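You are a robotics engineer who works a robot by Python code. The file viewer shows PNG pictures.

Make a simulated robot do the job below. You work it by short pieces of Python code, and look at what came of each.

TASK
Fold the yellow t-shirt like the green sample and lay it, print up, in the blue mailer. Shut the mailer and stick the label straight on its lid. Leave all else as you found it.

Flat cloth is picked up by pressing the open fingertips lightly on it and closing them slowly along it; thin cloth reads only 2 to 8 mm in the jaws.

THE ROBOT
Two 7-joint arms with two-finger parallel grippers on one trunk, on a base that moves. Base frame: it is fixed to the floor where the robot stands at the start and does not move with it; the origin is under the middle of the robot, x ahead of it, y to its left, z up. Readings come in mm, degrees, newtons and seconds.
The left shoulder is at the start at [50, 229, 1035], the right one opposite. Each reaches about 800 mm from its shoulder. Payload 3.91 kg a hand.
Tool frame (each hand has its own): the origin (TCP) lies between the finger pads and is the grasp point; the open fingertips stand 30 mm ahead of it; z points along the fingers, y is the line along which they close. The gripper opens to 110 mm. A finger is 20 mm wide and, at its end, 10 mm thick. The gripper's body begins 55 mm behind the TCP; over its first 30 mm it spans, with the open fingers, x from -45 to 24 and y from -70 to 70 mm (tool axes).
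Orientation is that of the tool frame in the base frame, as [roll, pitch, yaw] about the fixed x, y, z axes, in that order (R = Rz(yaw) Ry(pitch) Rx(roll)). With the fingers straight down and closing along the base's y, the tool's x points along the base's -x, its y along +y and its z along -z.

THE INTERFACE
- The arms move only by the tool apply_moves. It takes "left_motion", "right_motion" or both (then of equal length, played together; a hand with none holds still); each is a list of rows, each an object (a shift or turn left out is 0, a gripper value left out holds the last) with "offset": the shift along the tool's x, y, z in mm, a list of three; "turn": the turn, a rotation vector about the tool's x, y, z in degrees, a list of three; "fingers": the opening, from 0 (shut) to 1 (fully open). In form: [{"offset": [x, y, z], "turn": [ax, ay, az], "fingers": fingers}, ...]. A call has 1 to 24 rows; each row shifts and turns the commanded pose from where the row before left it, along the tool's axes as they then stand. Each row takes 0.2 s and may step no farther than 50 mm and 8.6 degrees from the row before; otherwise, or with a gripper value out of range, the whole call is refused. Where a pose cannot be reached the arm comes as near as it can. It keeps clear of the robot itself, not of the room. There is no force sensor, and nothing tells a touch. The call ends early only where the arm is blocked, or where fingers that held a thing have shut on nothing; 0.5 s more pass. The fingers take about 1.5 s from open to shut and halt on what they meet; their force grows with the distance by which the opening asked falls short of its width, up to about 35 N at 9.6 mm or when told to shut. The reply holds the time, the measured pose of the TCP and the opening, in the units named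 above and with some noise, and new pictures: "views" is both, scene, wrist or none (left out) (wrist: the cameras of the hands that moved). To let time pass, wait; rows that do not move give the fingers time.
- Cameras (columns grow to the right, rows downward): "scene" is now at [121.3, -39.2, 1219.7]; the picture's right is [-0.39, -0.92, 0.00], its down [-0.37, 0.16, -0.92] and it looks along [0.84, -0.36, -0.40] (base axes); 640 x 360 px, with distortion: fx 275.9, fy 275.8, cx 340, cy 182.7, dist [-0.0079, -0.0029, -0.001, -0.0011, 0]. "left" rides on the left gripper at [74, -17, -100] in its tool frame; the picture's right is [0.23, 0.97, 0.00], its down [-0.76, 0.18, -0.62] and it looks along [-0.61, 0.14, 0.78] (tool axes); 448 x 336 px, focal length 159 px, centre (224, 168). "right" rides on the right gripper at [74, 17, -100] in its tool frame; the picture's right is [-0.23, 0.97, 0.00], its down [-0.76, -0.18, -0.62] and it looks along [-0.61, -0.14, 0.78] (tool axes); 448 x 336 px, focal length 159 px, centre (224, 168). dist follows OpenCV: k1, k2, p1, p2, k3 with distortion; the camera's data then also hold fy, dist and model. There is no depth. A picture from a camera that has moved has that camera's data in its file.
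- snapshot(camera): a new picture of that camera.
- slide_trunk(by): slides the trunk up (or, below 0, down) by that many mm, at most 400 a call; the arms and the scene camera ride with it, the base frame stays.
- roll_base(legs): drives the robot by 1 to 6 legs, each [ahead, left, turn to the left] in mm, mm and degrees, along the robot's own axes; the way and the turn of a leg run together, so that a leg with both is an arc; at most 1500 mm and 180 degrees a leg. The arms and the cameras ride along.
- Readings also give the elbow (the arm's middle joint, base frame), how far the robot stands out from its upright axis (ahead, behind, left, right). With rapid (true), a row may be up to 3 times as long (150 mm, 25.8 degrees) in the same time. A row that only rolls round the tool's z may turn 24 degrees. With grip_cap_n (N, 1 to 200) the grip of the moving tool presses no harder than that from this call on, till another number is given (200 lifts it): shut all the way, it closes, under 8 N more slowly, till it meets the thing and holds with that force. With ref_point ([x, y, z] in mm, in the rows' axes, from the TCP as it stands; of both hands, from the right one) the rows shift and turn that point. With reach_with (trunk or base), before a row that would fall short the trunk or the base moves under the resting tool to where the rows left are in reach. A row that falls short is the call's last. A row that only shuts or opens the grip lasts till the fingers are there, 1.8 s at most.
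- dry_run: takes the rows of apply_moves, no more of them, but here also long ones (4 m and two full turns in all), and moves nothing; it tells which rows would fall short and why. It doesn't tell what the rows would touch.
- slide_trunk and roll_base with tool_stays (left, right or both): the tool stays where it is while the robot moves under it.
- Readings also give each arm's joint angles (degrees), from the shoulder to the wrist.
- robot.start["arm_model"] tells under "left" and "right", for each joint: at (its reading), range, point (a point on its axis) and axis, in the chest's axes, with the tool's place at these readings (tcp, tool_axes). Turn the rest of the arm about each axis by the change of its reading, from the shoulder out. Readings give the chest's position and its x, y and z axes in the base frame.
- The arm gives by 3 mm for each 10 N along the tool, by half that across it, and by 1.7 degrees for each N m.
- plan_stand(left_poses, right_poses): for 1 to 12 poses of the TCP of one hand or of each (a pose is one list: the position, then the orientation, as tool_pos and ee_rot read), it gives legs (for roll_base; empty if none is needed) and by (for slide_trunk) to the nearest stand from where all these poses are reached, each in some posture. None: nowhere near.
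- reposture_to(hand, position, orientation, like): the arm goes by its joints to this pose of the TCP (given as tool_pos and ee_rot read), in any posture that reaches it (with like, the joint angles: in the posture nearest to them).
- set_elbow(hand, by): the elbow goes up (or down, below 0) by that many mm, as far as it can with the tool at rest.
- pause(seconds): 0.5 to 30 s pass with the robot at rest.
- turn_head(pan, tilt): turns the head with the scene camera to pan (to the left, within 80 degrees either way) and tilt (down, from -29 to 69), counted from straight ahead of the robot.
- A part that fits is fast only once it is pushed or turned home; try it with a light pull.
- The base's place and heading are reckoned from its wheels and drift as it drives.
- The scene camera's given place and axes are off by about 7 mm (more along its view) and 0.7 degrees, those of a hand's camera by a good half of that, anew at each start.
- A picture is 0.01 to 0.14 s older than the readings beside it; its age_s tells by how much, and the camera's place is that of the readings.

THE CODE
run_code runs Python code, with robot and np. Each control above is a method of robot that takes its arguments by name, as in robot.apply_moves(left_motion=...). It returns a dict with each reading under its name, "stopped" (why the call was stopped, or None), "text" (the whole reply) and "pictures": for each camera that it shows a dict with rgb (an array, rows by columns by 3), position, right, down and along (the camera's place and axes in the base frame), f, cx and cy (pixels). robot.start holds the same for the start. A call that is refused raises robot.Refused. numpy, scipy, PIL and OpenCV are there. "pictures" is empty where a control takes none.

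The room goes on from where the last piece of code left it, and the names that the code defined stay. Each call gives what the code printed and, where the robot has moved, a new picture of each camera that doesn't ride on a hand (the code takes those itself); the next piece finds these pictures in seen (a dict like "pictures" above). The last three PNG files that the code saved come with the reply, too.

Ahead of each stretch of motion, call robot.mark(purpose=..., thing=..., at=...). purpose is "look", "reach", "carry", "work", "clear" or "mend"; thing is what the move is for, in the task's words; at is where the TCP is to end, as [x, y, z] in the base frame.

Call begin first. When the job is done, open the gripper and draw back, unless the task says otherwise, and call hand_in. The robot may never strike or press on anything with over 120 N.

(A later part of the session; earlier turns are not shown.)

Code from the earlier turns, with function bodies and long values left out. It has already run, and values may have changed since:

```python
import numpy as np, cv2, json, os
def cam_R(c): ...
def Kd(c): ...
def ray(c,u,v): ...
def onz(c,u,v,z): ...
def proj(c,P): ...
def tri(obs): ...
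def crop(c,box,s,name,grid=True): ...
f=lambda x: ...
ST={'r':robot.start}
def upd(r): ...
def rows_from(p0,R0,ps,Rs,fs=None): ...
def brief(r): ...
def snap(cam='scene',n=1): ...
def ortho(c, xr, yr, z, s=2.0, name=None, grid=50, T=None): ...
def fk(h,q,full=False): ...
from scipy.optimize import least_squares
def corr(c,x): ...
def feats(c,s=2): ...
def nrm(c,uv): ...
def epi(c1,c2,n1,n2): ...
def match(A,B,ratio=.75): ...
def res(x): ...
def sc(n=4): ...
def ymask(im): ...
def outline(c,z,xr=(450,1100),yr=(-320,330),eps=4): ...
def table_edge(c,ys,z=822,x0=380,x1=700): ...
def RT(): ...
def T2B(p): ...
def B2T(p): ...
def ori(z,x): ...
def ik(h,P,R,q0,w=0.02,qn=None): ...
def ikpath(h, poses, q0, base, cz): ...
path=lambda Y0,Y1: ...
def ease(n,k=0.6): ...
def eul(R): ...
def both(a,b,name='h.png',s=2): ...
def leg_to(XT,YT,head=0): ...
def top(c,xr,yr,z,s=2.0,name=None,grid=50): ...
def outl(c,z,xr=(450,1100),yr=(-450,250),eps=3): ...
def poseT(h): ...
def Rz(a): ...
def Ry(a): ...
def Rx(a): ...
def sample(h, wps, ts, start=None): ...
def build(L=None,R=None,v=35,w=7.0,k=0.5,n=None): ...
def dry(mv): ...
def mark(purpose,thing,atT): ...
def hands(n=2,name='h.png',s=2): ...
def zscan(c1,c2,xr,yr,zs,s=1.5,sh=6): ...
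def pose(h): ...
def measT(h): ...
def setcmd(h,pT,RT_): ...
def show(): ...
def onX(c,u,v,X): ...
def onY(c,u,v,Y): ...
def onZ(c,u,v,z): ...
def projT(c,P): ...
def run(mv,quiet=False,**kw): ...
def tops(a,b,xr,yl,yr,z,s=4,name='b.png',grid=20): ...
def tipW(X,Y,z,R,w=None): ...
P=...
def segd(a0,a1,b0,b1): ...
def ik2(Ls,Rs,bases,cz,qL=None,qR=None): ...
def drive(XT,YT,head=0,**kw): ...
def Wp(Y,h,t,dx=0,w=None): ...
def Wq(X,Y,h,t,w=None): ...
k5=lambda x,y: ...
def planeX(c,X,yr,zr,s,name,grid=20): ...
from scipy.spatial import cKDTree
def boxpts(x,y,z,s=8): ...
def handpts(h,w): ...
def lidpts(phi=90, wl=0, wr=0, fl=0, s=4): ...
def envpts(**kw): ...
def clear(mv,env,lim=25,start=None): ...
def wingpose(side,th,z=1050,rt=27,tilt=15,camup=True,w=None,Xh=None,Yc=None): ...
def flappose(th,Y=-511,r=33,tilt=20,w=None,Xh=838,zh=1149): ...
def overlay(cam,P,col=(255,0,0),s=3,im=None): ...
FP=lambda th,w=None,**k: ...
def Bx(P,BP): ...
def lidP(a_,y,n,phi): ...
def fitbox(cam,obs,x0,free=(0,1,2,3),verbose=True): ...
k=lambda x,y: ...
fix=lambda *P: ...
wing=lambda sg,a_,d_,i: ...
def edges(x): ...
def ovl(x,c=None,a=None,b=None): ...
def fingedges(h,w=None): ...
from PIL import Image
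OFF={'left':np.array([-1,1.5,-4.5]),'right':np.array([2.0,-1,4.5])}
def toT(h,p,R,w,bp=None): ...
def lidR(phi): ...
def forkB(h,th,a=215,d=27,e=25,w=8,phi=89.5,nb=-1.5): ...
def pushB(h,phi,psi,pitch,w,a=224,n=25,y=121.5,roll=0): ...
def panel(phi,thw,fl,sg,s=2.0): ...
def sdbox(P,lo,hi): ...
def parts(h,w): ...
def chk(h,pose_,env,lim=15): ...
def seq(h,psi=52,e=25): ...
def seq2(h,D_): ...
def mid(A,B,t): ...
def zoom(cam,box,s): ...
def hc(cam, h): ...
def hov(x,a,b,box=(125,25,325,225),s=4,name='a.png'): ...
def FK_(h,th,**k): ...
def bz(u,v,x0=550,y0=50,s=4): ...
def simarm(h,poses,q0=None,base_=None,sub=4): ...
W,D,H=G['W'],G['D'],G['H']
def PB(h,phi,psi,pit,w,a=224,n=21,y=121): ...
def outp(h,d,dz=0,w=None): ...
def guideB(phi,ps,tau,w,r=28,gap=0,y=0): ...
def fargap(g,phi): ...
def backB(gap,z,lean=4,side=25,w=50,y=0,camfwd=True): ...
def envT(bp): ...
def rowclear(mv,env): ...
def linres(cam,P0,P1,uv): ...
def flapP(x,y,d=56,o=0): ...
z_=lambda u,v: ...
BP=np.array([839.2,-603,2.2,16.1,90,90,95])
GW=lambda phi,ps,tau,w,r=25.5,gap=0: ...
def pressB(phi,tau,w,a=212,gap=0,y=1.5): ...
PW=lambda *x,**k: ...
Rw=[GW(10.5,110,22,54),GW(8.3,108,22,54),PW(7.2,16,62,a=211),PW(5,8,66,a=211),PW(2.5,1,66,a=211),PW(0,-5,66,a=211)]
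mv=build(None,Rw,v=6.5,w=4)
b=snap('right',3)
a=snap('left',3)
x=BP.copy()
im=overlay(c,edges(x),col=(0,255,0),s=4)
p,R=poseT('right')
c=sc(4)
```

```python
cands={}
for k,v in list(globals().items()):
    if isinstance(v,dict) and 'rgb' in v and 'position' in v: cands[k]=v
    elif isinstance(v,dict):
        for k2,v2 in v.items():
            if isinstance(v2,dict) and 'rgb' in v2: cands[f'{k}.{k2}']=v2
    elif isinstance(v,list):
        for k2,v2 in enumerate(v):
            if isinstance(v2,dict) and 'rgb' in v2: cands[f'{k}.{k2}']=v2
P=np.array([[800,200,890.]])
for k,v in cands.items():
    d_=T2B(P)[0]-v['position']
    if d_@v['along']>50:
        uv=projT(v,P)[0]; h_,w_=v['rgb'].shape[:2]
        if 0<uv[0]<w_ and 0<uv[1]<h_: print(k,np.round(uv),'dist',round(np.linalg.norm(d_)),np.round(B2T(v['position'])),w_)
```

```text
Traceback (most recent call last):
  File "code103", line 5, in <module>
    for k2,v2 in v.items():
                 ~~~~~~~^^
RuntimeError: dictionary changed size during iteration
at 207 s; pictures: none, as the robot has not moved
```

```python
def findcams():
    cands={}
    for k,v in list(globals().items()):
        if k=='cands': continue
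        if isinstance(v,dict) and 'rgb' in v and 'position' in v: cands[k]=v
        elif isinstance(v,dict):
            for k2,v2 in list(v.items()):
                if isinstance(v2,dict) and 'rgb' in v2: cands[f'{k}.{k2}']=v2
        elif isinstance(v,list):
            for k2,v2 in enumerate(v):
                if isinstance(v2,dict) and 'rgb' in v2: cands[f'{k}.{k2}']=v2
    return cands
cands=findcams()
P=np.array([[800,200,890.]])
for k,v in cands.items():
    d_=T2B(P)[0]-v['position']
    if d_@v['along']>50:
        uv=projT(v,P)[0]; h_,w_=v['rgb'].shape[:2]
        if 0<uv[0]<w_ and 0<uv[1]<h_: print(k,np.round(uv),'dist',round(np.linalg.norm(d_)),np.round(B2T(v['position'])),w_)
```

```text
v.v [333. 263.] dist 540 [ 383. -102. 1053.] 448
v.S0 [ 39. 247.] dist 805 [ 113.  -59. 1220.] 640
v.L0 [333. 263.] dist 540 [ 383. -102. 1053.] 448
v.S1 [251. 190.] dist 862 [ 123.  -12. 1379.] 640
v.LH1 [176. 190.] dist 607 [ 369.  346. 1291.] 448
v.S3 [211.  39.] dist 863 [  96.  -16. 1340.] 640
v.SC.0 [ 39. 247.] dist 805 [ 113.  -59. 1220.] 640
v.SC.1 [251. 190.] dist 862 [ 123.  -12. 1379.] 640
v.SC.3 [211.  39.] dist 863 [  96.  -16. 1340.] 640
v.cs.0 [ 40. 241.] dist 807 [ 109.  -61. 1216.] 640
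v.cs.1 [251. 186.] dist 863 [ 121.  -16. 1377.] 640
v.cs.3 [210.  33.] dist 866 [  92.  -20. 1339.] 640
v.C0 [ 40. 241.] dist 807 [ 109.  -61. 1216.] 640
v.C1 [251. 186.] dist 863 [ 121.  -16. 1377.] 640
v.C3 [210.  33.] dist 866 [  92.  -20. 1339.] 640
v.LH2 [ 33. 162.] dist 428 [ 464.   51. 1110.] 448
v.C4 [206. 185.] dist 730 [ 347. -124. 1363.] 640
v.LH3 [144. 167.] dist 314 [ 683.    9. 1111.] 448
v.LH4 [114. 260.] dist 225 [706.   8. 961.] 448
v.RH7 [209.  15.] dist 1143 [ 857. -908. 1164.] 448
v.RH8 [208.  14.] dist 1143 [ 856. -909. 1164.] 448
S0 [ 39. 247.] dist 805 [ 113.  -59. 1220.] 640
L0 [333. 263.] dist 540 [ 383. -102. 1053.] 448
S1 [251. 190.] dist 862 [ 123.  -12. 1379.] 640
LH1 [176. 190.] dist 607 [ 369.  346. 1291.] 448
S3 [211.  39.] dist 863 [  96.  -16. 1340.] 640
SC.0 [ 39. 247.] dist 805 [ 113.  -59. 1220.] 640
SC.1 [251. 190.] dist 862 [ 123.  -12. 1379.] 640
SC.3 [211.  39.] dist 863 [  96.  -16. 1340.] 640
cs.0 [ 40. 241.] dist 807 [ 109.  -61. 1216.] 640
cs.1 [251. 186.] dist 863 [ 121.  -16. 1377.] 640
cs.3 [210.  33.] dist 866 [  92.  -20. 1339.] 640
C0 [ 40. 241.] dist 807 [ 109.  -61. 1216.] 640
C1 [251. 186.] dist 863 [ 121.  -16. 1377.] 640
C3 [210.  33.] dist 866 [  92.  -20. 1339.] 640
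LH2 [ 33. 162.] dist 428 [ 464.   51. 1110.] 448
C4 [206. 185.] dist 730 [ 347. -124. 1363.] 640
LH3 [144. 167.] dist 314 [ 683.    9. 1111.] 448
LH4 [114. 260.] dist 225 [706.   8. 961.] 448
RH7 [209.  15.] dist 1143 [ 857. -908. 1164.] 448
RH8 [208.  14.] dist 1143 [ 856. -909. 1164.] 448
at 207 s; pictures: none, as the robot has not moved
```

```python
tiles=[];ORG={}
for k,half in(('C4',60),('L0',60),('LH1',60),('LH2',75),('LH3',100),('LH4',100)):
    v=cands[k]; u0,v0=projT(v,P)[0]; x0=int(max(0,u0-half)); y0=int(max(0,min(v0-half,v['rgb'].shape[0]-2*half))); s=600/(2*half)
    ORG[k]=(x0,y0,s); tiles.append(cv2.resize(v['rgb'][y0:y0+2*half,x0:x0+2*half],(600,600),interpolation=cv2.INTER_CUBIC))
Image.fromarray(np.vstack([np.hstack(tiles[:3]),np.hstack(tiles[3:])])).save('a.png'); print(ORG)
```

```text
{'C4': (145, 124, 5.0), 'L0': (272, 203, 5.0), 'LH1': (115, 130, 5.0), 'LH2': (0, 87, 4.0), 'LH3': (44, 66, 3.0), 'LH4': (13, 136, 3.0)}
at 207 s; pictures: a.png
```

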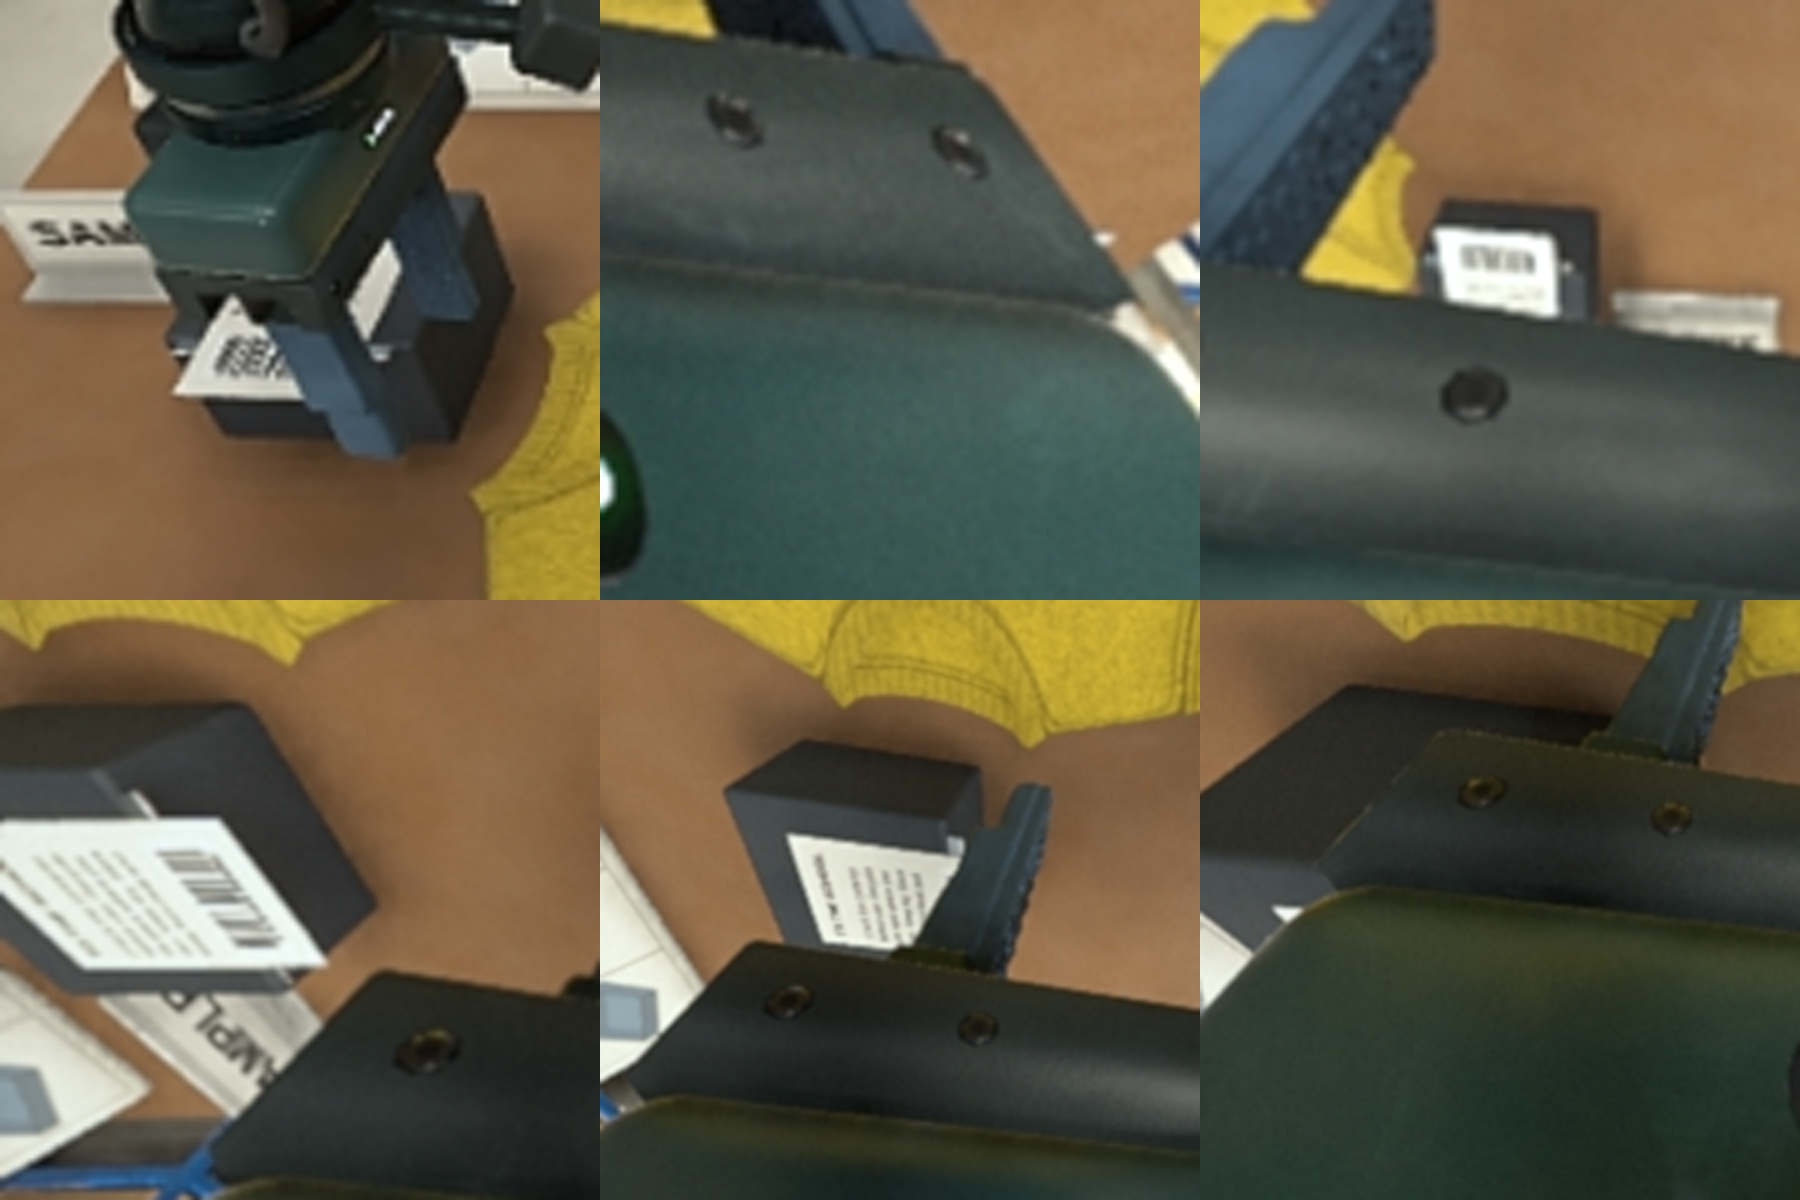

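```python
def px(k,u,v): x0,y0,s=ORG[k]; return np.array([x0+(u+.5)/s-.5,y0+(v+.5)/s-.5])
def triT(ob,P0=(800,200,890)):
    o=least_squares(lambda P:np.concatenate([projT(cam,P[None])[0]-uv for cam,uv in ob]),np.array(P0,float)); return o.x,np.round(o.fun,1)
O={'NL':[('C4',175,393),('LH1',355,238),('LH2',327,367)],'NR':[('LH1',234,228),('LH2',220,220)],'FR':[('LH3',187,236),('LH4',75,307)],'FL':[('LH2',58,368),('LH3',222,342)],
   'dispFRtop':[('LH3',125,190),('C4',483,194)],'dispNRbot':[('C4',455,440),('LH2',247,103),('LH3',378,166),('LH1',245,200)],'sign near right':[('LH1',412,294),('LH2',320,420)]}
for n,ob in O.items(): print(n,*triT([(cands[k],px(k,u,v)) for k,u,v in ob]))
```

```text
NL [743.4 241.7 887. ] [-0.7  1.5  0.4  1.3 -0.7 -0.5]
NR [731.3 162.  891.6] [-0.1  0.5  0.2 -0.1]
FR [851.2 160.2 890.5] [ 0.2  0.2 -0.1 -0.1]
FL [848.6 227.9 898.9] [-0.   0.2  0.  -0.2]
dispFRtop [850. 121. 917.] [ 0.  -0.1 -0.1 -0.1]
dispNRbot [771.2 142.5 815.1] [-0.6  2.3 -0.9  0.2 -0.3 -0.2  0.4  0.6]
sign near right [773.5 280.8 886.2] [ 0.9 -3.3 -1.3  0.6]
at 207 s; pictures: none, as the robot has not moved
```

```python
BP=np.array([836,-603.5,2.0,0,90,90,90])
def labR(yaw,pitch): return Rz(yaw)*Ry(pitch)*ori([1,0,0],[0,-1,0])
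pl,Rl=poseT('left'); pr,Rr=poseT('right')
EL=(np.array([681,-81,940.]),labR(-5,11),34)
RP=Rz(2)*ori([np.sin(np.radians(20)),0,-np.cos(np.radians(20))],[1,0,0])
ER=(np.array([740,-790,1010.]),RP,16)
Lw=[(pl+[3,10,55],mid(Rl,EL[1],0.06),None),(np.array([815,-450,985.]),mid(Rl,EL[1],0.36),None),(np.array([745,-250,975.]),mid(Rl,EL[1],0.72),None),EL]
Rw=[(pr+[2,-3,28],mid(Rr,ER[1],0.04),60),(np.array([640,-670,990.]),mid(Rr,ER[1],0.36),45),(np.array([700,-745,1008.]),mid(Rr,ER[1],0.72),28),ER]
Lw=[(p,R,39 if w is None else w) for p,R,w in Lw]
simarm('left',Lw); simarm('right',Rw)
mv=build(Lw,Rw,v=42,w=8); rowclear(mv,envT(BP)); clear(mv,{},lim=0); dry(mv)
```

```text
left [ 851. -588.  944.] [  73   15  -74   61 -108   78   40] e0.0 dq2 el [ 593. -360. 1127.]
left [ 815. -450.  985.] [  76   42  -82   98 -127   77   30] e0.1 dq8 el [ 538. -227. 1156.]
left [ 745. -250.  975.] [  55   83  -78  117 -164   41   11] e7.7 dq15 el [ 351. -115. 1183.]
left [681. -81. 940.] [ 100   94 -147   88 -107  -37  -77] e0.6 dq15 el [ 293. -110. 1195.]
right [ 601. -615.  947.] [  91    9 -105  102  -87   74    3] e0.0 dq1 el [ 610. -907. 1216.]
right [ 640. -670.  990.] [  97   22 -104  110  -91   72   28] e0.1 dq6 el [ 593. -977. 1244.]
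right [ 700. -745. 1008.] [  99   35 -105  112  -99   71   51] e0.1 dq6 el [  563. -1040.  1251.]
right [ 740. -790. 1010.] [  99   39 -105  110 -106   71   72] e0.1 dq5 el [  550. -1059.  1247.]
left [4, 14, 31, 40, 49, 56, 62, 64, 66, 80, 102, 120, 117, 115, 108, 99, 90, 81, 73, 67, 62]
right [2, 12, 25, 31, 39, 48, 57, 65, 70, 73, 77, 80, 83, 84, 85, 86, 87, 88, 89, 91, 92]
clear: {'hands': (34, 6)}
21 rows: every row is in reach
at 207 s; pictures: scene
```

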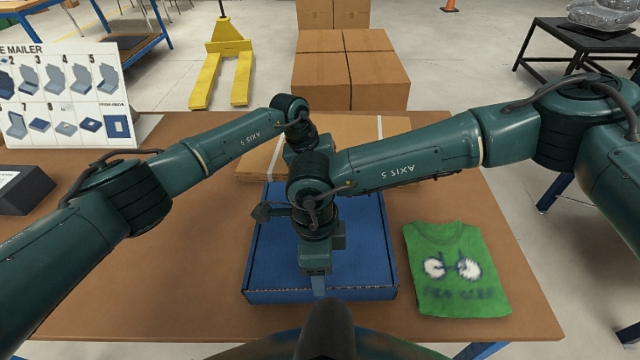

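```python
cz=ST['r']['chest position'][2]
def post(h,P,R,bs,q0,cz_=None):
    o=np.r_[bs,cz_ or cz]; q,e=ik(h,np.array(P,float)-o,R,q0,w=0.05); print(bs,np.round(P),np.round(q).astype(int),'e%.1f'%e,'el',np.round(fk(h,q,True)[2][3]+o)); return q
for cs_ in(-1,1):
  print('camera side',cs_)
  Rg=Rz(-5)*Ry(11)*ori([1,0,0],[0,cs_,0]); Rp=Rz(2)*Ry(20)*ori([1,0,0],[0,cs_,0])
  for bs in((220,-360),(200,-220),(180,-100)):
    for q7 in(0,):
        post('left',(728,202,892),Rg,bs,[10,45,-30,90,20,-40,0 if cs_<0 else 150])
  for bs in((130,-660),(130,-760),(80,-760)):
    post('left',(640,-628,925),Rp,bs,[10,45,-30,90,20,-40,0 if cs_<0 else 150])
```

```text
camera side -1
(220, -360) [728 202 892] [  7  26  37  69  90 -48  11] e0.1 el [321.  15. 944.]
(200, -220) [728 202 892] [ -3  22  17  90  76 -25  35] e0.1 el [255. 130. 927.]
(180, -100) [728 202 892] [  0   4  12  98  45 -25  49] e0.1 el [249. 156. 905.]
(130, -660) [ 640 -628  925] [ -4 -23 -20 103 -47 -38 114] e0.4 el [ 177. -558.  930.]
(130, -760) [ 640 -628  925] [ -6 -23  -4 112 -19 -36  84] e0.3 el [ 168. -653.  928.]
(80, -760) [ 640 -628  925] [  4 -23   0 103 -19 -35  85] e0.3 el [ 167. -652.  930.]
camera side 1
(220, -360) [728 202 892] [ -4  49   6  68 143 -25 172] e0.3 el [ 277.  103. 1009.]
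(200, -220) [728 202 892] [ -5  47  -8  90 144   1 172] e0.3 el [250. 233. 998.]
(180, -100) [728 202 892] [  5  43 -27  98 142  20 172] e0.3 el [269. 333. 982.]
(130, -660) [ 640 -628  925] [  1 -12 -28 102 133  47 127] e0.3 el [ 201. -505.  913.]
(130, -760) [ 640 -628  925] [  4  12 -30 112 149  53 135] e0.3 el [ 219. -476.  910.]
(80, -760) [ 640 -628  925] [ 12  10 -29 103 152  50 134] e0.3 el [ 211. -485.  917.]
at 207 s; pictures: none, as the robot has not moved
```

```python
def labR(yaw,pitch): return Rz(yaw)*Ry(pitch)*ori([1,0,0],[0,1,0])
for bs in((220,-360),(200,-220)): post('left',(728,202,892),labR(-5,11),bs,[10,45,0,80,-100,40,0])
for bs in((130,-660),(130,-760)): post('left',(640,-628,925),labR(2,20),bs,[0,10,-20,100,-50,-40,-50])
EL=(np.array([681,-81,940.]),labR(-5,11),34)
print(np.degrees((Rl.inv()*EL[1]).magnitude()))
Lw=[(pl+[3,10,55],mid(Rl,EL[1],0.03),39),(np.array([835,-440,985.]),mid(Rl,EL[1],0.25),38),(np.array([780,-220,975.]),mid(Rl,EL[1],0.62),36),EL]
Rw=[(pr+[0,-6,28],mid(Rr,ER[1],0.04),60),(np.array([625,-690,990.]),mid(Rr,ER[1],0.36),45),(np.array([690,-760,1008.]),mid(Rr,ER[1],0.72),28),ER]
simarm('left',Lw,sub=8)
mv=build(Lw,Rw,v=42,w=8); rowclear(mv,envT(BP)); clear(mv,{},lim=0); dry(mv)
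```

```text
(220, -360) [728 202 892] [  2  33  27  69 -76  39  10] e0.0 el [298.  46. 959.]
(200, -220) [728 202 892] [  -3   22   17   90 -104   25   35] e0.1 el [254. 131. 928.]
(130, -660) [ 640 -628  925] [  3  -8 -32 103 -46 -51 -49] e0.0 el [ 213. -486.  909.]
(130, -760) [ 640 -628  925] [  1   7 -25 112 -30 -49 -53] e0.0 el [ 204. -504.  905.]
99.00696983156772
left [ 851. -588.  944.] [  71   16  -71   60 -105   77   44] e0.0 dq1 el [ 590. -353. 1120.]
left [ 835. -440.  985.] [  62   45  -61   86 -102   65   52] e0.0 dq3 el [ 510. -212. 1115.]
left [ 780. -220.  975.] [ 30  79 -46  92 -64  23  32] e0.6 dq11 el [ 349. -118. 1158.]
left [681. -81. 940.] [-32  54  24  87 -26  21  -8] e0.1 dq4 el [ 223. -164. 1055.]
left [4, 10, 27, 35, 44, 53, 59, 69, 88, 105, 113, 119, 118, 115, 107, 98, 89, 80, 73, 67, 62]
right [2, 12, 25, 33, 43, 52, 61, 67, 71, 75, 78, 81, 83, 84, 86, 87, 88, 89, 90, 91, 92]
clear: {'hands': (104, 5)}
21 rows: every row is in reach
at 207 s; pictures: scene
```

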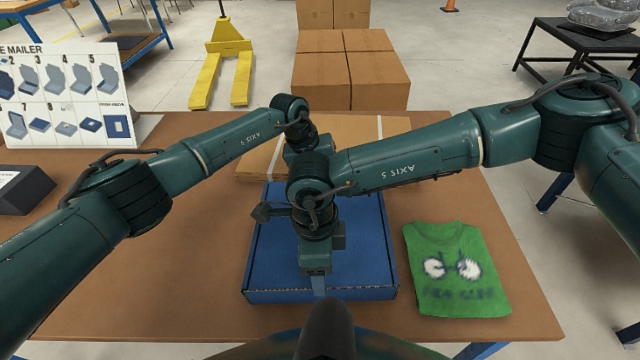

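```python
mark('reach','the label',(728,202,892))
run(mv)
c=sc(4)
Image.fromarray(cv2.resize(c['rgb'][165:315,215:425],None,fx=7,fy=7,interpolation=cv2.INTER_CUBIC)).save('c.png')
```

```text
21 rows
t 211.9 stopped None chestz 1214.3
  left [680.  -80.6 940.5] z [0.98, -0.09, -0.19] x [0.09, 1.0, 0.0] w 32.9 q [-37, 62, 20, 87, 5, 19, -33] elb [ 227. -142. 1090.] err [-1.   0.4  0.5] 0.2
  right [ 740.1 -790.1 1008.9] z [0.34, 0.01, -0.94] x [0.94, 0.03, 0.34] w 16.8 q [100, 39, -108, 109, -106, 70, 72] elb [  549. -1056.  1253.] err [ 0.1 -0.1 -1.1] 0.2
at 212 s; pictures: scene, c.png
```

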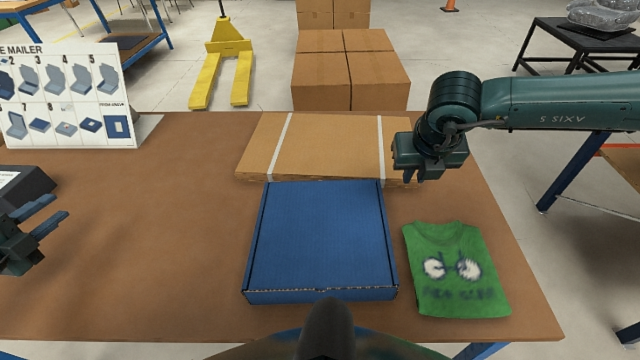

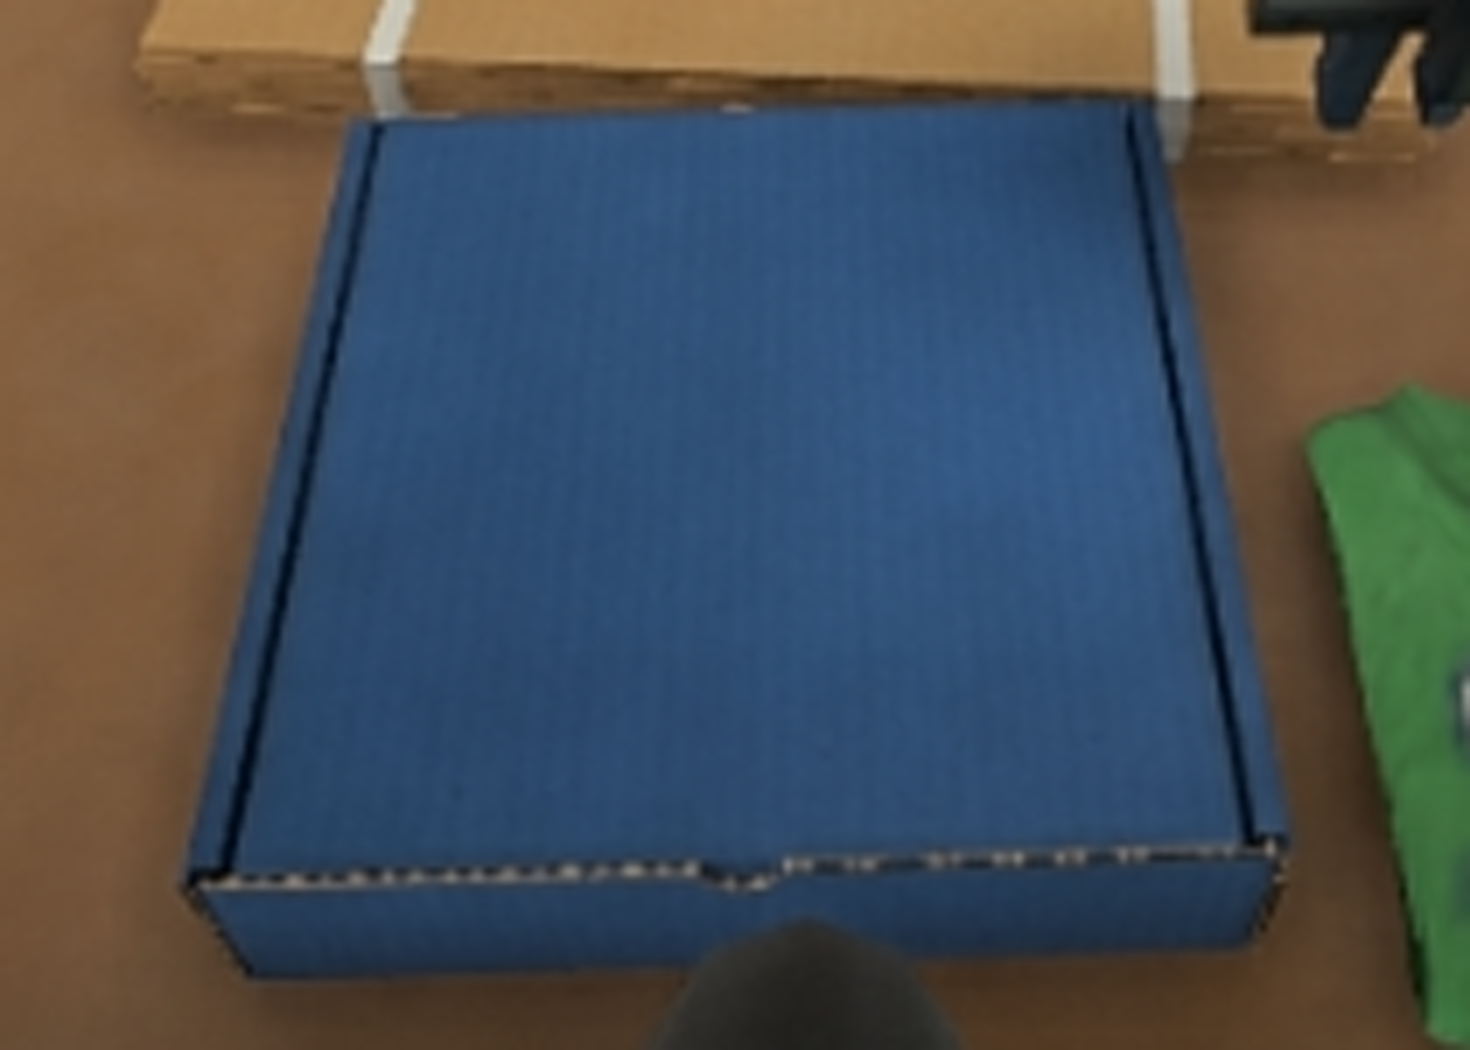

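```python
cShut=c
z7=lambda u,v: np.array([215+(u+.5)/7-.5,165+(v+.5)/7-.5])
obs=[(fix(-D,W,H),z7(183,890)),(fix(-D,-W,H),z7(1289,850)),(fix(-D,W,0),z7(250,980)),(fix(-D,-W,0),z7(1258,943)),(fix(1.5,W,H),z7(352,120)),(fix(1.5,-W,H),z7(1152,99))]
BP=fitbox(c,obs,BP,free=(0,1,2))
mark('reach','the label',(728,202,892))
r=drive(220,-350,0)
c=sc(5); a=snap('left',3)
Image.fromarray(cv2.resize(c['rgb'][100:300,0:260],None,fx=6,fy=6,interpolation=cv2.INTER_CUBIC)).save('c.png')
Image.fromarray(cv2.resize(a['rgb'],None,fx=3,fy=3,interpolation=cv2.INTER_CUBIC)).save('a.png')
```

```text
[ 834.5 -603.9    2.3    0.    90.    90.    90. ] [-0.3, -0.5, 1.1, -0.4, -1.2, 0.3, 0.5, 0.3, -0.4, -0.3, 0.3, -0.3]
leg [-30.  299.   -0.3] base [ 219.8 -349.7    0. ] -0.1 []
t 215.2 stopped None chestz 1214.4
  left [652.5 218.3 940.8] z [0.98, -0.09, -0.19] x [0.09, 1.0, 0.0] w 32.9 q [-37, 62, 20, 87, 5, 19, -33] elb [ 199.  158. 1090.] err [0. 0. 0.] 0.0
  right [ 711.6 -490.9 1009. ] z [0.34, 0.01, -0.94] x [0.94, 0.03, 0.34] w 16.8 q [100, 39, -108, 109, -106, 70, 72] elb [ 520. -756. 1253.] err [0. 0. 0.] 0.0
at 215 s; pictures: scene, c.png, a.png
```

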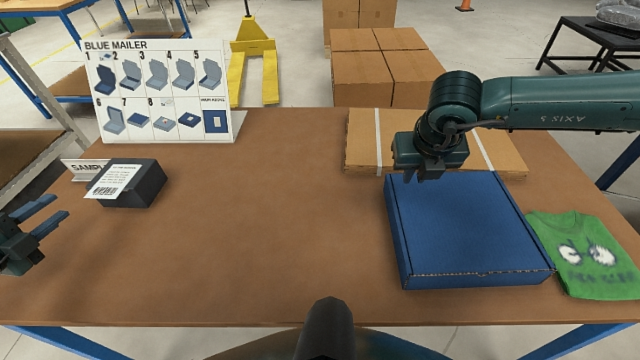

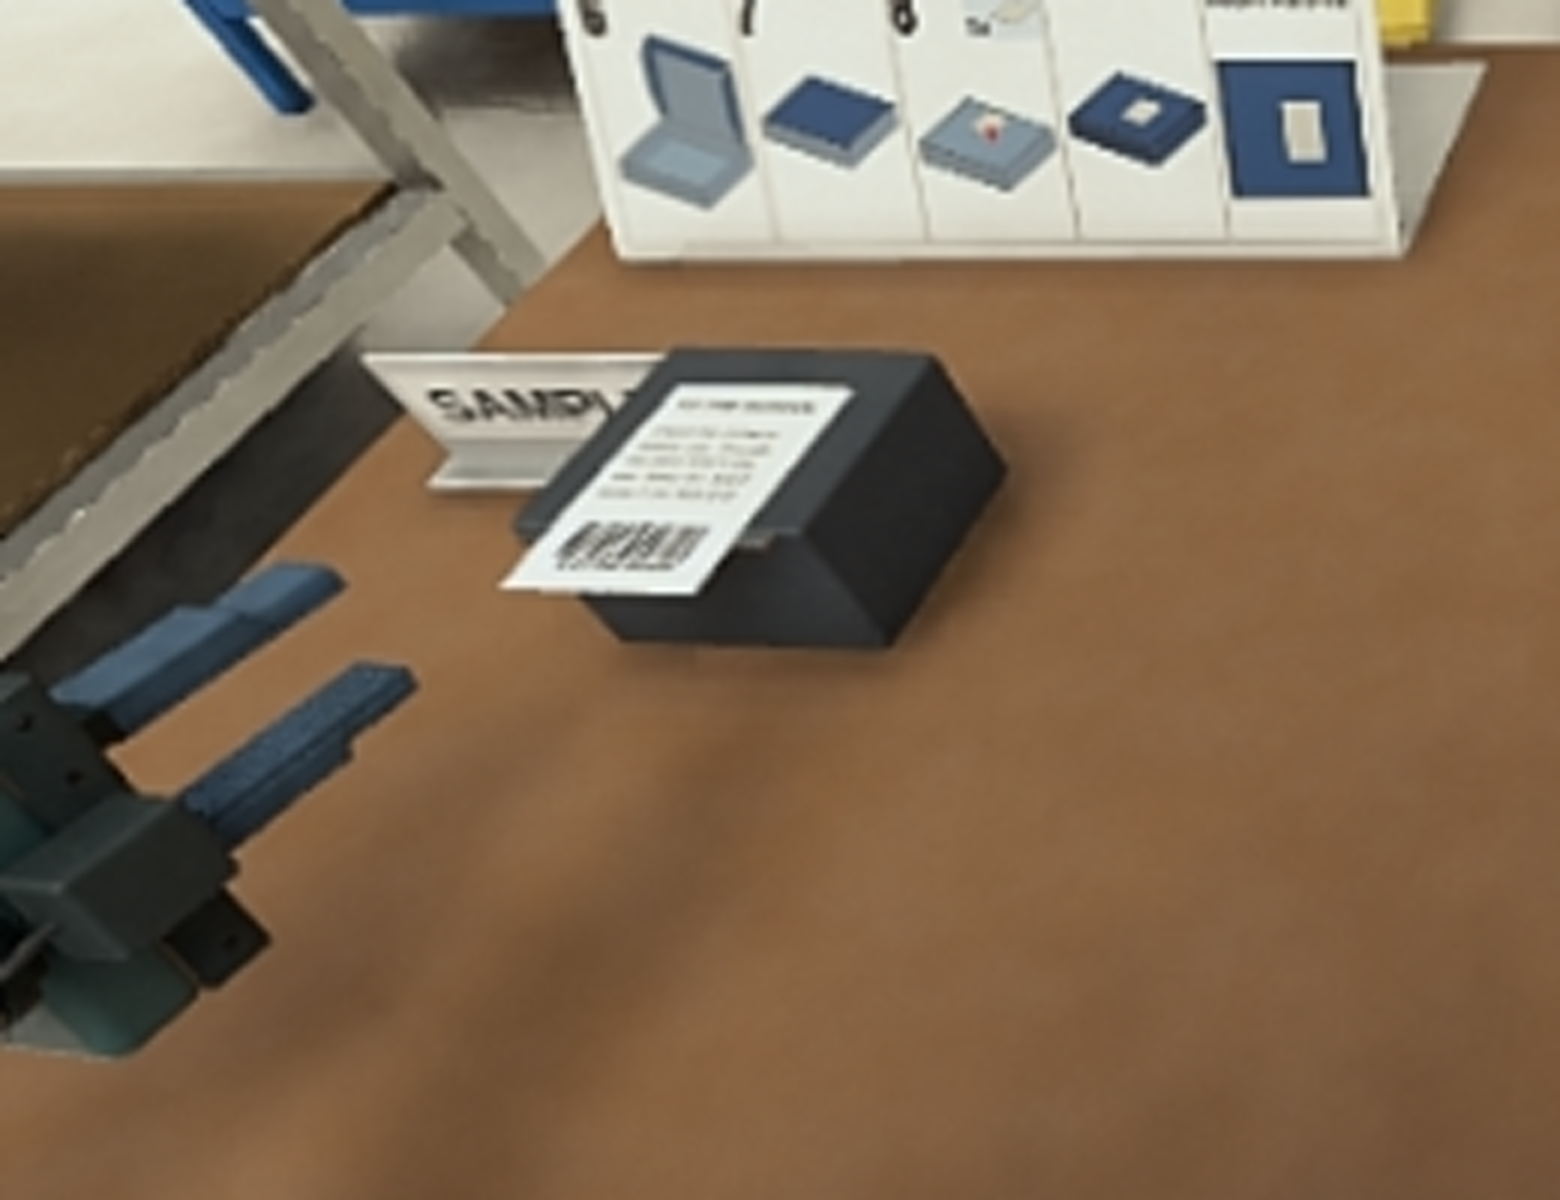

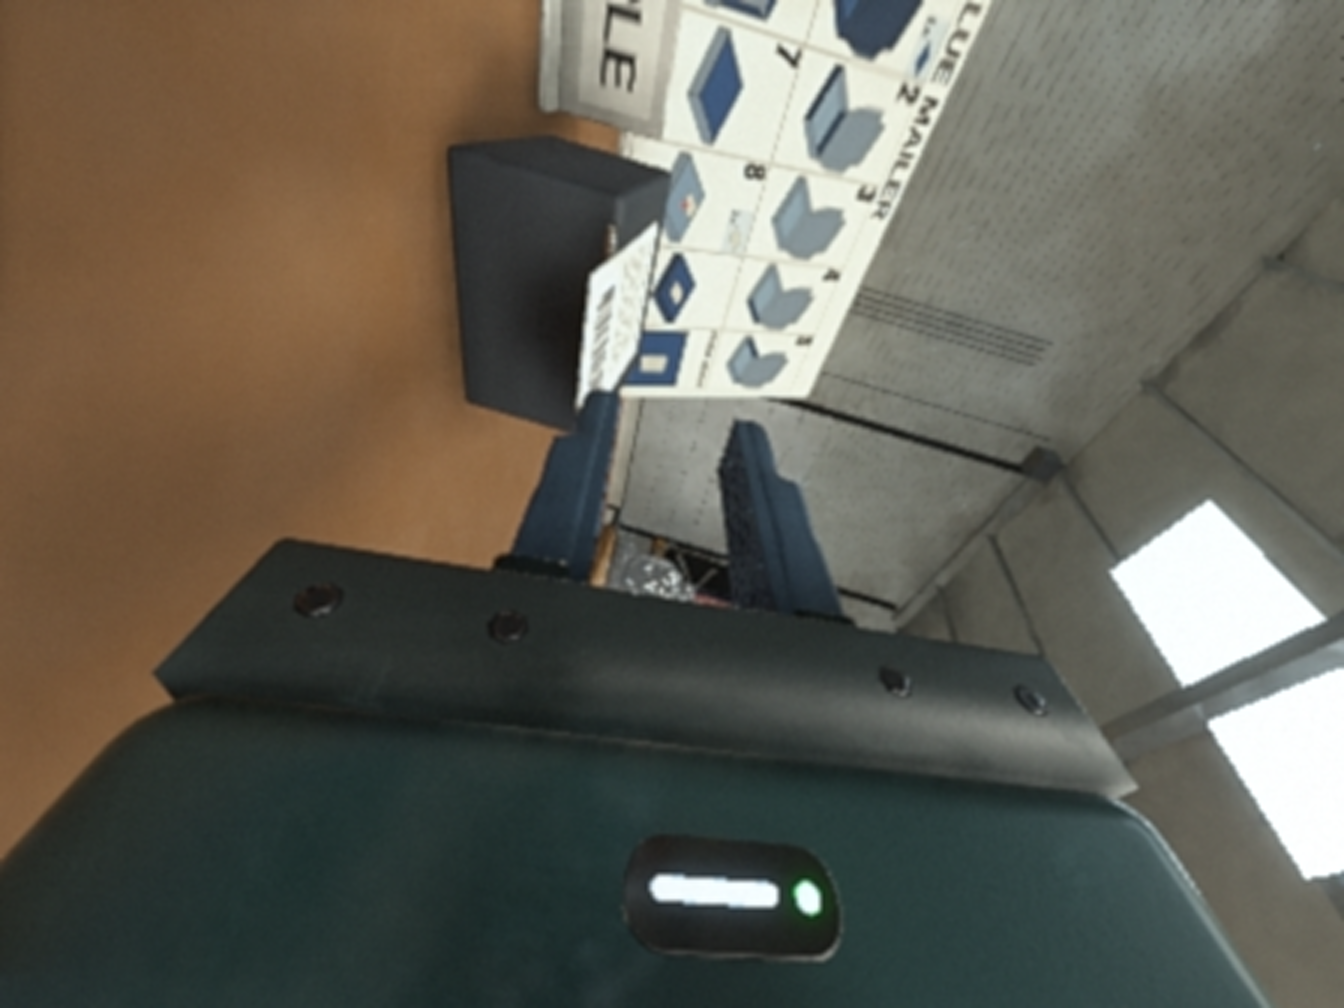

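```python
def shifted(cam,h):
    cam=dict(cam); cam['position']=np.array(cam['position'])-RT().apply(OFF[h]); return cam
s6=lambda u,v: np.array([(u+.5)/6-.5,100+(v+.5)/6-.5]); l3=lambda u,v: np.array([(u+.5)/3-.5,(v+.5)/3-.5])
aS=shifted(a,'left'); cLab,aLab=c,a
pts={'NL':((500,588),(591,272)),'NR':((697,594),(577,404)),'FL':((680,383),(657,224)),'FR':((857,388),(637,352)),'dBL':((620,640),(449,147)),'dBR':((888,648),(467,400)),'dTL':((513,525),(615,195))}
for n,(u1,u2) in pts.items(): print(n,*triT([(c,s6(*u1)),(aS,l3(*u2))]))
def labpts(x): # near-edge centre, yaw, pitch, W, L
    R=Rz(x[3])*Ry(x[4]); return R.apply(np.array([[0,x[5]/2,0],[0,-x[5]/2,0],[x[6],x[5]/2,0],[x[6],-x[5]/2,0]]))+x[:3]
def rs(x):
    P=labpts(x); return np.r_[(projT(c,P)-[s6(*pts[k][0]) for k in('NL','NR','FL','FR')]).ravel(),((projT(aS,P)-[l3(*pts[k][1]) for k in('NL','NR','FL','FR')])*np.array([1,1,1,.3])[:,None]).ravel()]
o=least_squares(rs,[737,200,890,-5,0,80,120]); print(o.x,np.round(o.fun,1))
im=overlay(c,fingedges('left')-OFF['left'],s=6); Image.fromarray(im[1050:1600,0:700]).save('b.png')
```

```text
NL [740.9 235.3 892.4] [ 0.3  0.6  0.3 -0.1]
NR [749.5 169.6 886.7] [-0.6 -1.5 -1.   0.3]
FL [854.3 230.4 893.3] [ 0.6  1.   0.8 -0.2]
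FR [852.8 154.  893.8] [ 0.2  0.5  0.4 -0.1]
dBL [774.3 254.7 819.6] [ 0.3  0.8  0.4 -0.1]
dBR [770.8 138.2 819. ] [ 0.2  0.9  0.5 -0.2]
dTL [775.6 254.7 889. ] [ 0.5  0.9  0.6 -0.2]
[746.  201.3 889.7  -2.2  -1.1  66.4 111.4] [ 3.2 -0.7 -1.9 -0.8  1.9  0.4 -2.6  0.2 -0.2 -1.6 -0.2  3.4  0.5 -0.9
  0.2 -1.7]
at 215 s; pictures: b.png
```

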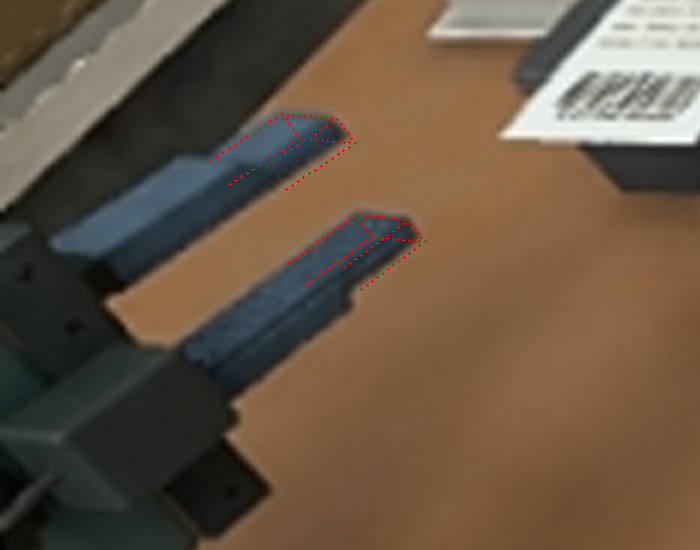

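```python
def rs(x):
    P=labpts(x); return np.r_[(projT(c,P)-[s6(*pts[k][0]) for k in('NL','NR','FL','FR')]).ravel(),(projT(aS,P[[0,2]])-[l3(*pts[k][1]) for k in('NL','FL')]).ravel(),linres(aS,P[0],P[1],l3(578,400))]
o=least_squares(rs,[737,200,890,-5,0,80,120]); print(o.x,np.round(o.fun,1)); LAB=o.x
for k in('NL','NR','FL','FR'): print(k,triT([(c,s6(*pts[k][0]))])[0]*0+least_squares(lambda p:projT(c,np.array([[p[0],p[1],892.]]))[0]-s6(*pts[k][0]),[800,200]).x.tolist().__add__([892]))
```

```text
[740.  196.9 892.2  -2.2  -0.7  76.2 114. ] [ 0.6  0.5 -0.   0.6  0.7  0.7  0.   0.7  0.2 -0.   1.1 -0.5  0.4]
NL [743.  237.6 892. ]
NR [740.4 159.9 892. ]
FL [859.8 235.9 892. ]
FR [856.7 157.5 892. ]
at 215 s; pictures: none, as the robot has not moved
```

```python
Rg=labR(-2.1,9); ax=Rz(-2.1).apply([1,0,0])
def LG(depth,dz=0,w=None): 
    t=np.array([740.5,197,892.2-1.5+dz])+ax*depth+OFF['left']; return tipW(*t,Rg,w)
pl,Rl=poseT('left'); g1=LG(-25,8,28); g1=(g1[0],mid(Rl,Rg,0.8),28)
Lw=[g1,LG(-2,1,24),LG(19,0,20)]
base=(219.8,-349.7); simarm('left',Lw)
mv=build(Lw,None,v=18,w=5); dry(mv)
rowclear(mv,{'d':cKDTree(boxpts((770,880),(138,256),(822,891),4))})
```

```text
left [685. 199. 899.] [-20  55   6  81   2  18 -37] e0.1 dq4 el [ 228.  133. 1041.]
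left [708. 198. 892.] [-12  54   1  76   1  17 -37] e0.0 dq2 el [ 251.  129. 1031.]
left [729. 198. 891.] [ -6  54  -4  73   0  17 -37] e0.0 dq2 el [ 271.  128. 1028.]
8 rows: every row is in reach
left [56, 46, 34, 22, 15, 11, 11, 10]
at 215 s; pictures: scene
```

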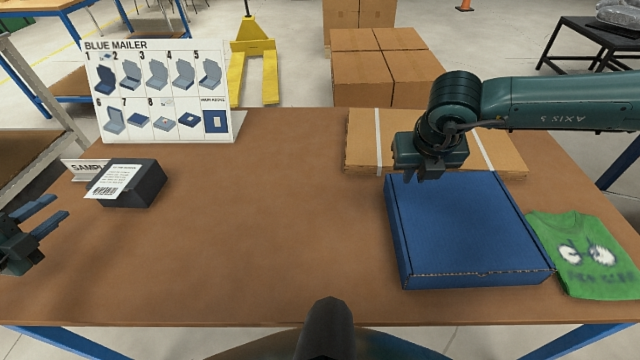

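```python
mark('reach','the label',Lw[-1][0])
run(mv)
c=sc(4); a=snap('left',4)
Image.fromarray(cv2.resize(c['rgb'][140:280,0:180],None,fx=7,fy=7,interpolation=cv2.INTER_CUBIC)).save('c.png')
def labedges(x):
    P=labpts(x)[[0,1,3,2,0]]; return np.vstack([np.linspace(P[i],P[i+1],25) for i in range(4)])
im=overlay(hc(a,'left'),fingedges('left'),s=5); im=overlay(a,labedges(LAB)+OFF['left'],col=(0,255,0),s=5,im=im)
Image.fromarray(im[100:1100,500:1600]).save('a.png')
```

```text
8 rows
t 217.4 stopped None chestz 1214.2
  left [728.5 198.6 890.8] z [0.99, -0.04, -0.16] x [0.04, 1.0, 0.0] w 19.1 q [-6, 53, -4, 73, 0, 17, -37] elb [ 270.  131. 1027.] err [-0.4  0.9 -0.1] 0.1
  right [ 711.7 -489.8 1009. ] z [0.34, 0.01, -0.94] x [0.94, 0.03, 0.34] w 16.8 q [100, 39, -108, 109, -106, 70, 72] elb [ 520. -756. 1253.] err [0. 0. 0.] 0.0
at 217 s; pictures: scene, c.png, a.png
```

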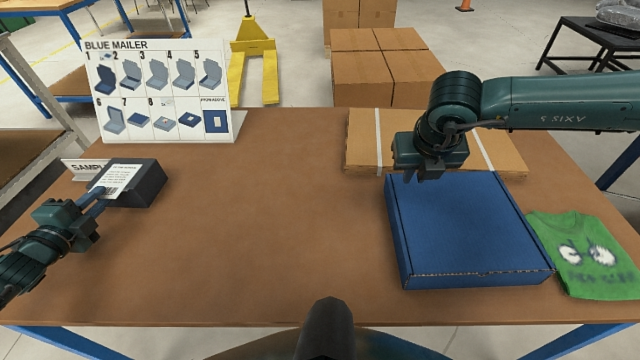

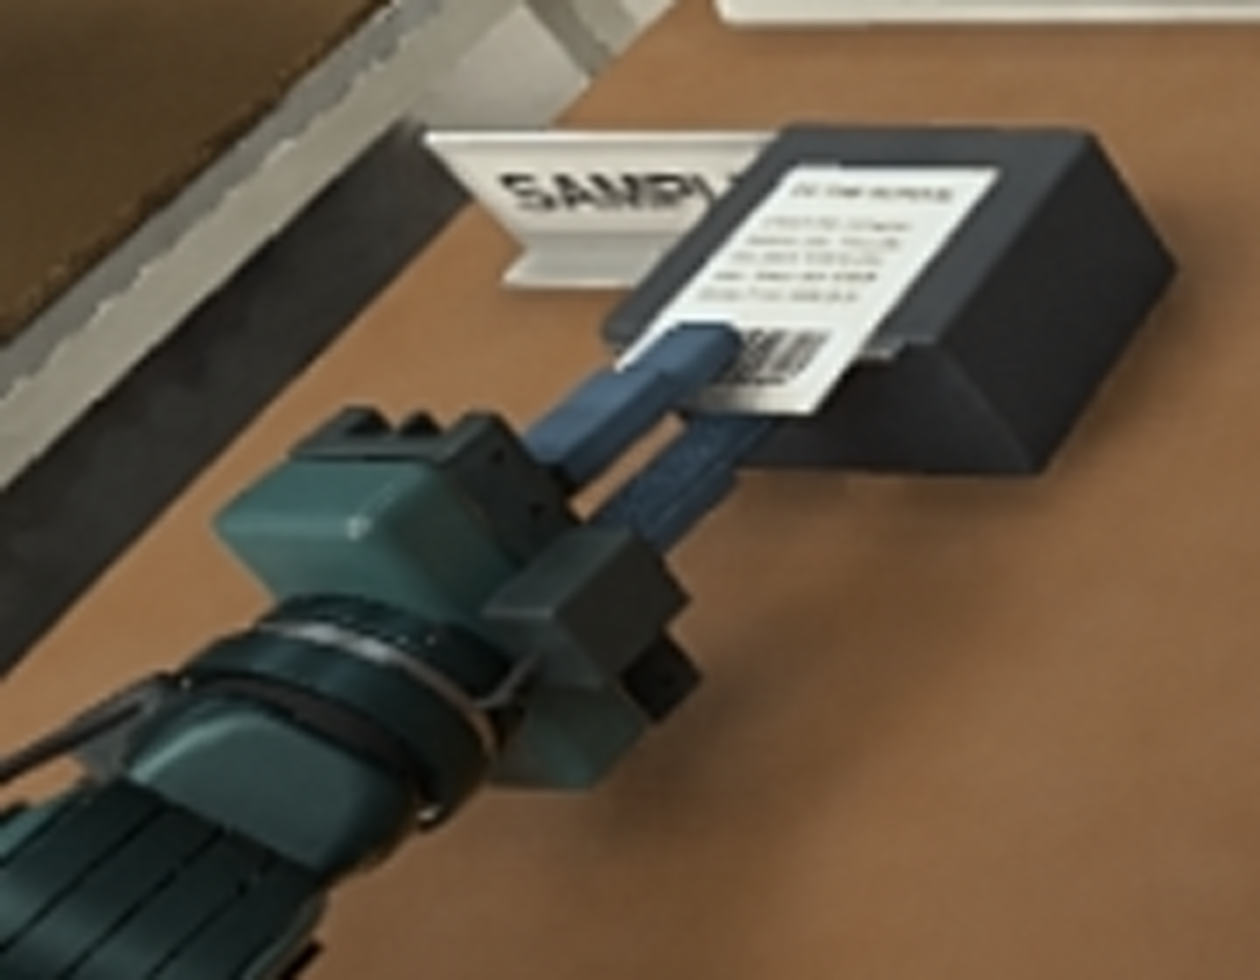

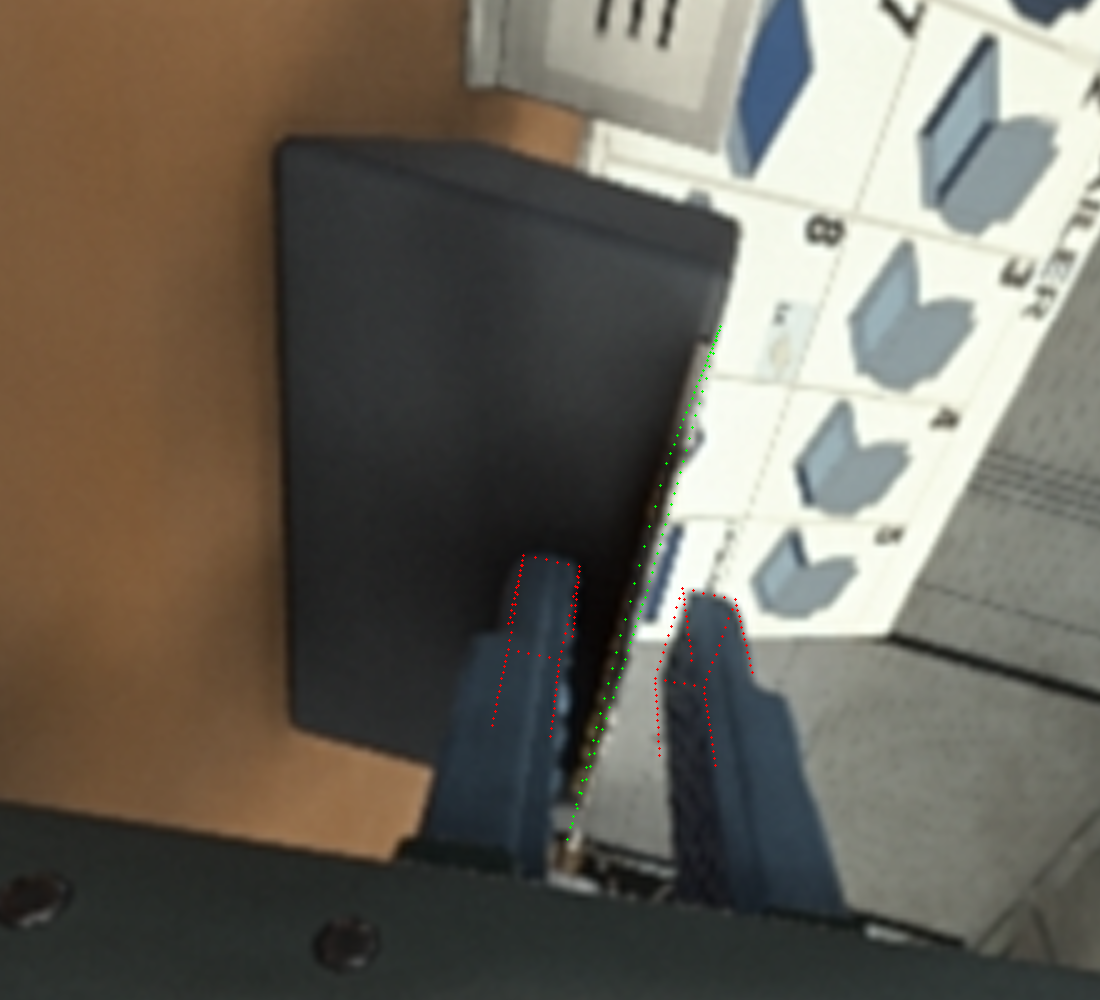

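```python
mark('reach','the label',poseT('left')[0])
run({'left_motion':[{'fingers':0.0}]},grip_cap_n=18)
c=sc(4); a=snap('left',4)
Image.fromarray(cv2.resize(c['rgb'][140:280,0:180],None,fx=7,fy=7,interpolation=cv2.INTER_CUBIC)).save('c.png')
im=overlay(a,labedges(LAB)+OFF['left'],col=(0,255,0),s=5)
Image.fromarray(im[100:1100,500:1600]).save('a.png')
```

```text
1 rows
t 218.6 stopped None chestz 1214.3
  left [729.1 198.3 896.1] z [0.99, -0.04, -0.14] x [0.04, 1.0, 0.0] w 0.0 q [-6, 53, -3, 73, 0, 17, -37] elb [ 269.  130. 1026.] err [0.2 0.6 5.2] 0.9
  right [ 711.1 -490.3 1009.2] z [0.34, 0.01, -0.94] x [0.94, 0.03, 0.34] w 16.8 q [100, 39, -108, 109, -106, 70, 72] elb [ 520. -756. 1253.] err [0. 0. 0.] 0.0
at 219 s; pictures: scene, c.png, a.png
```

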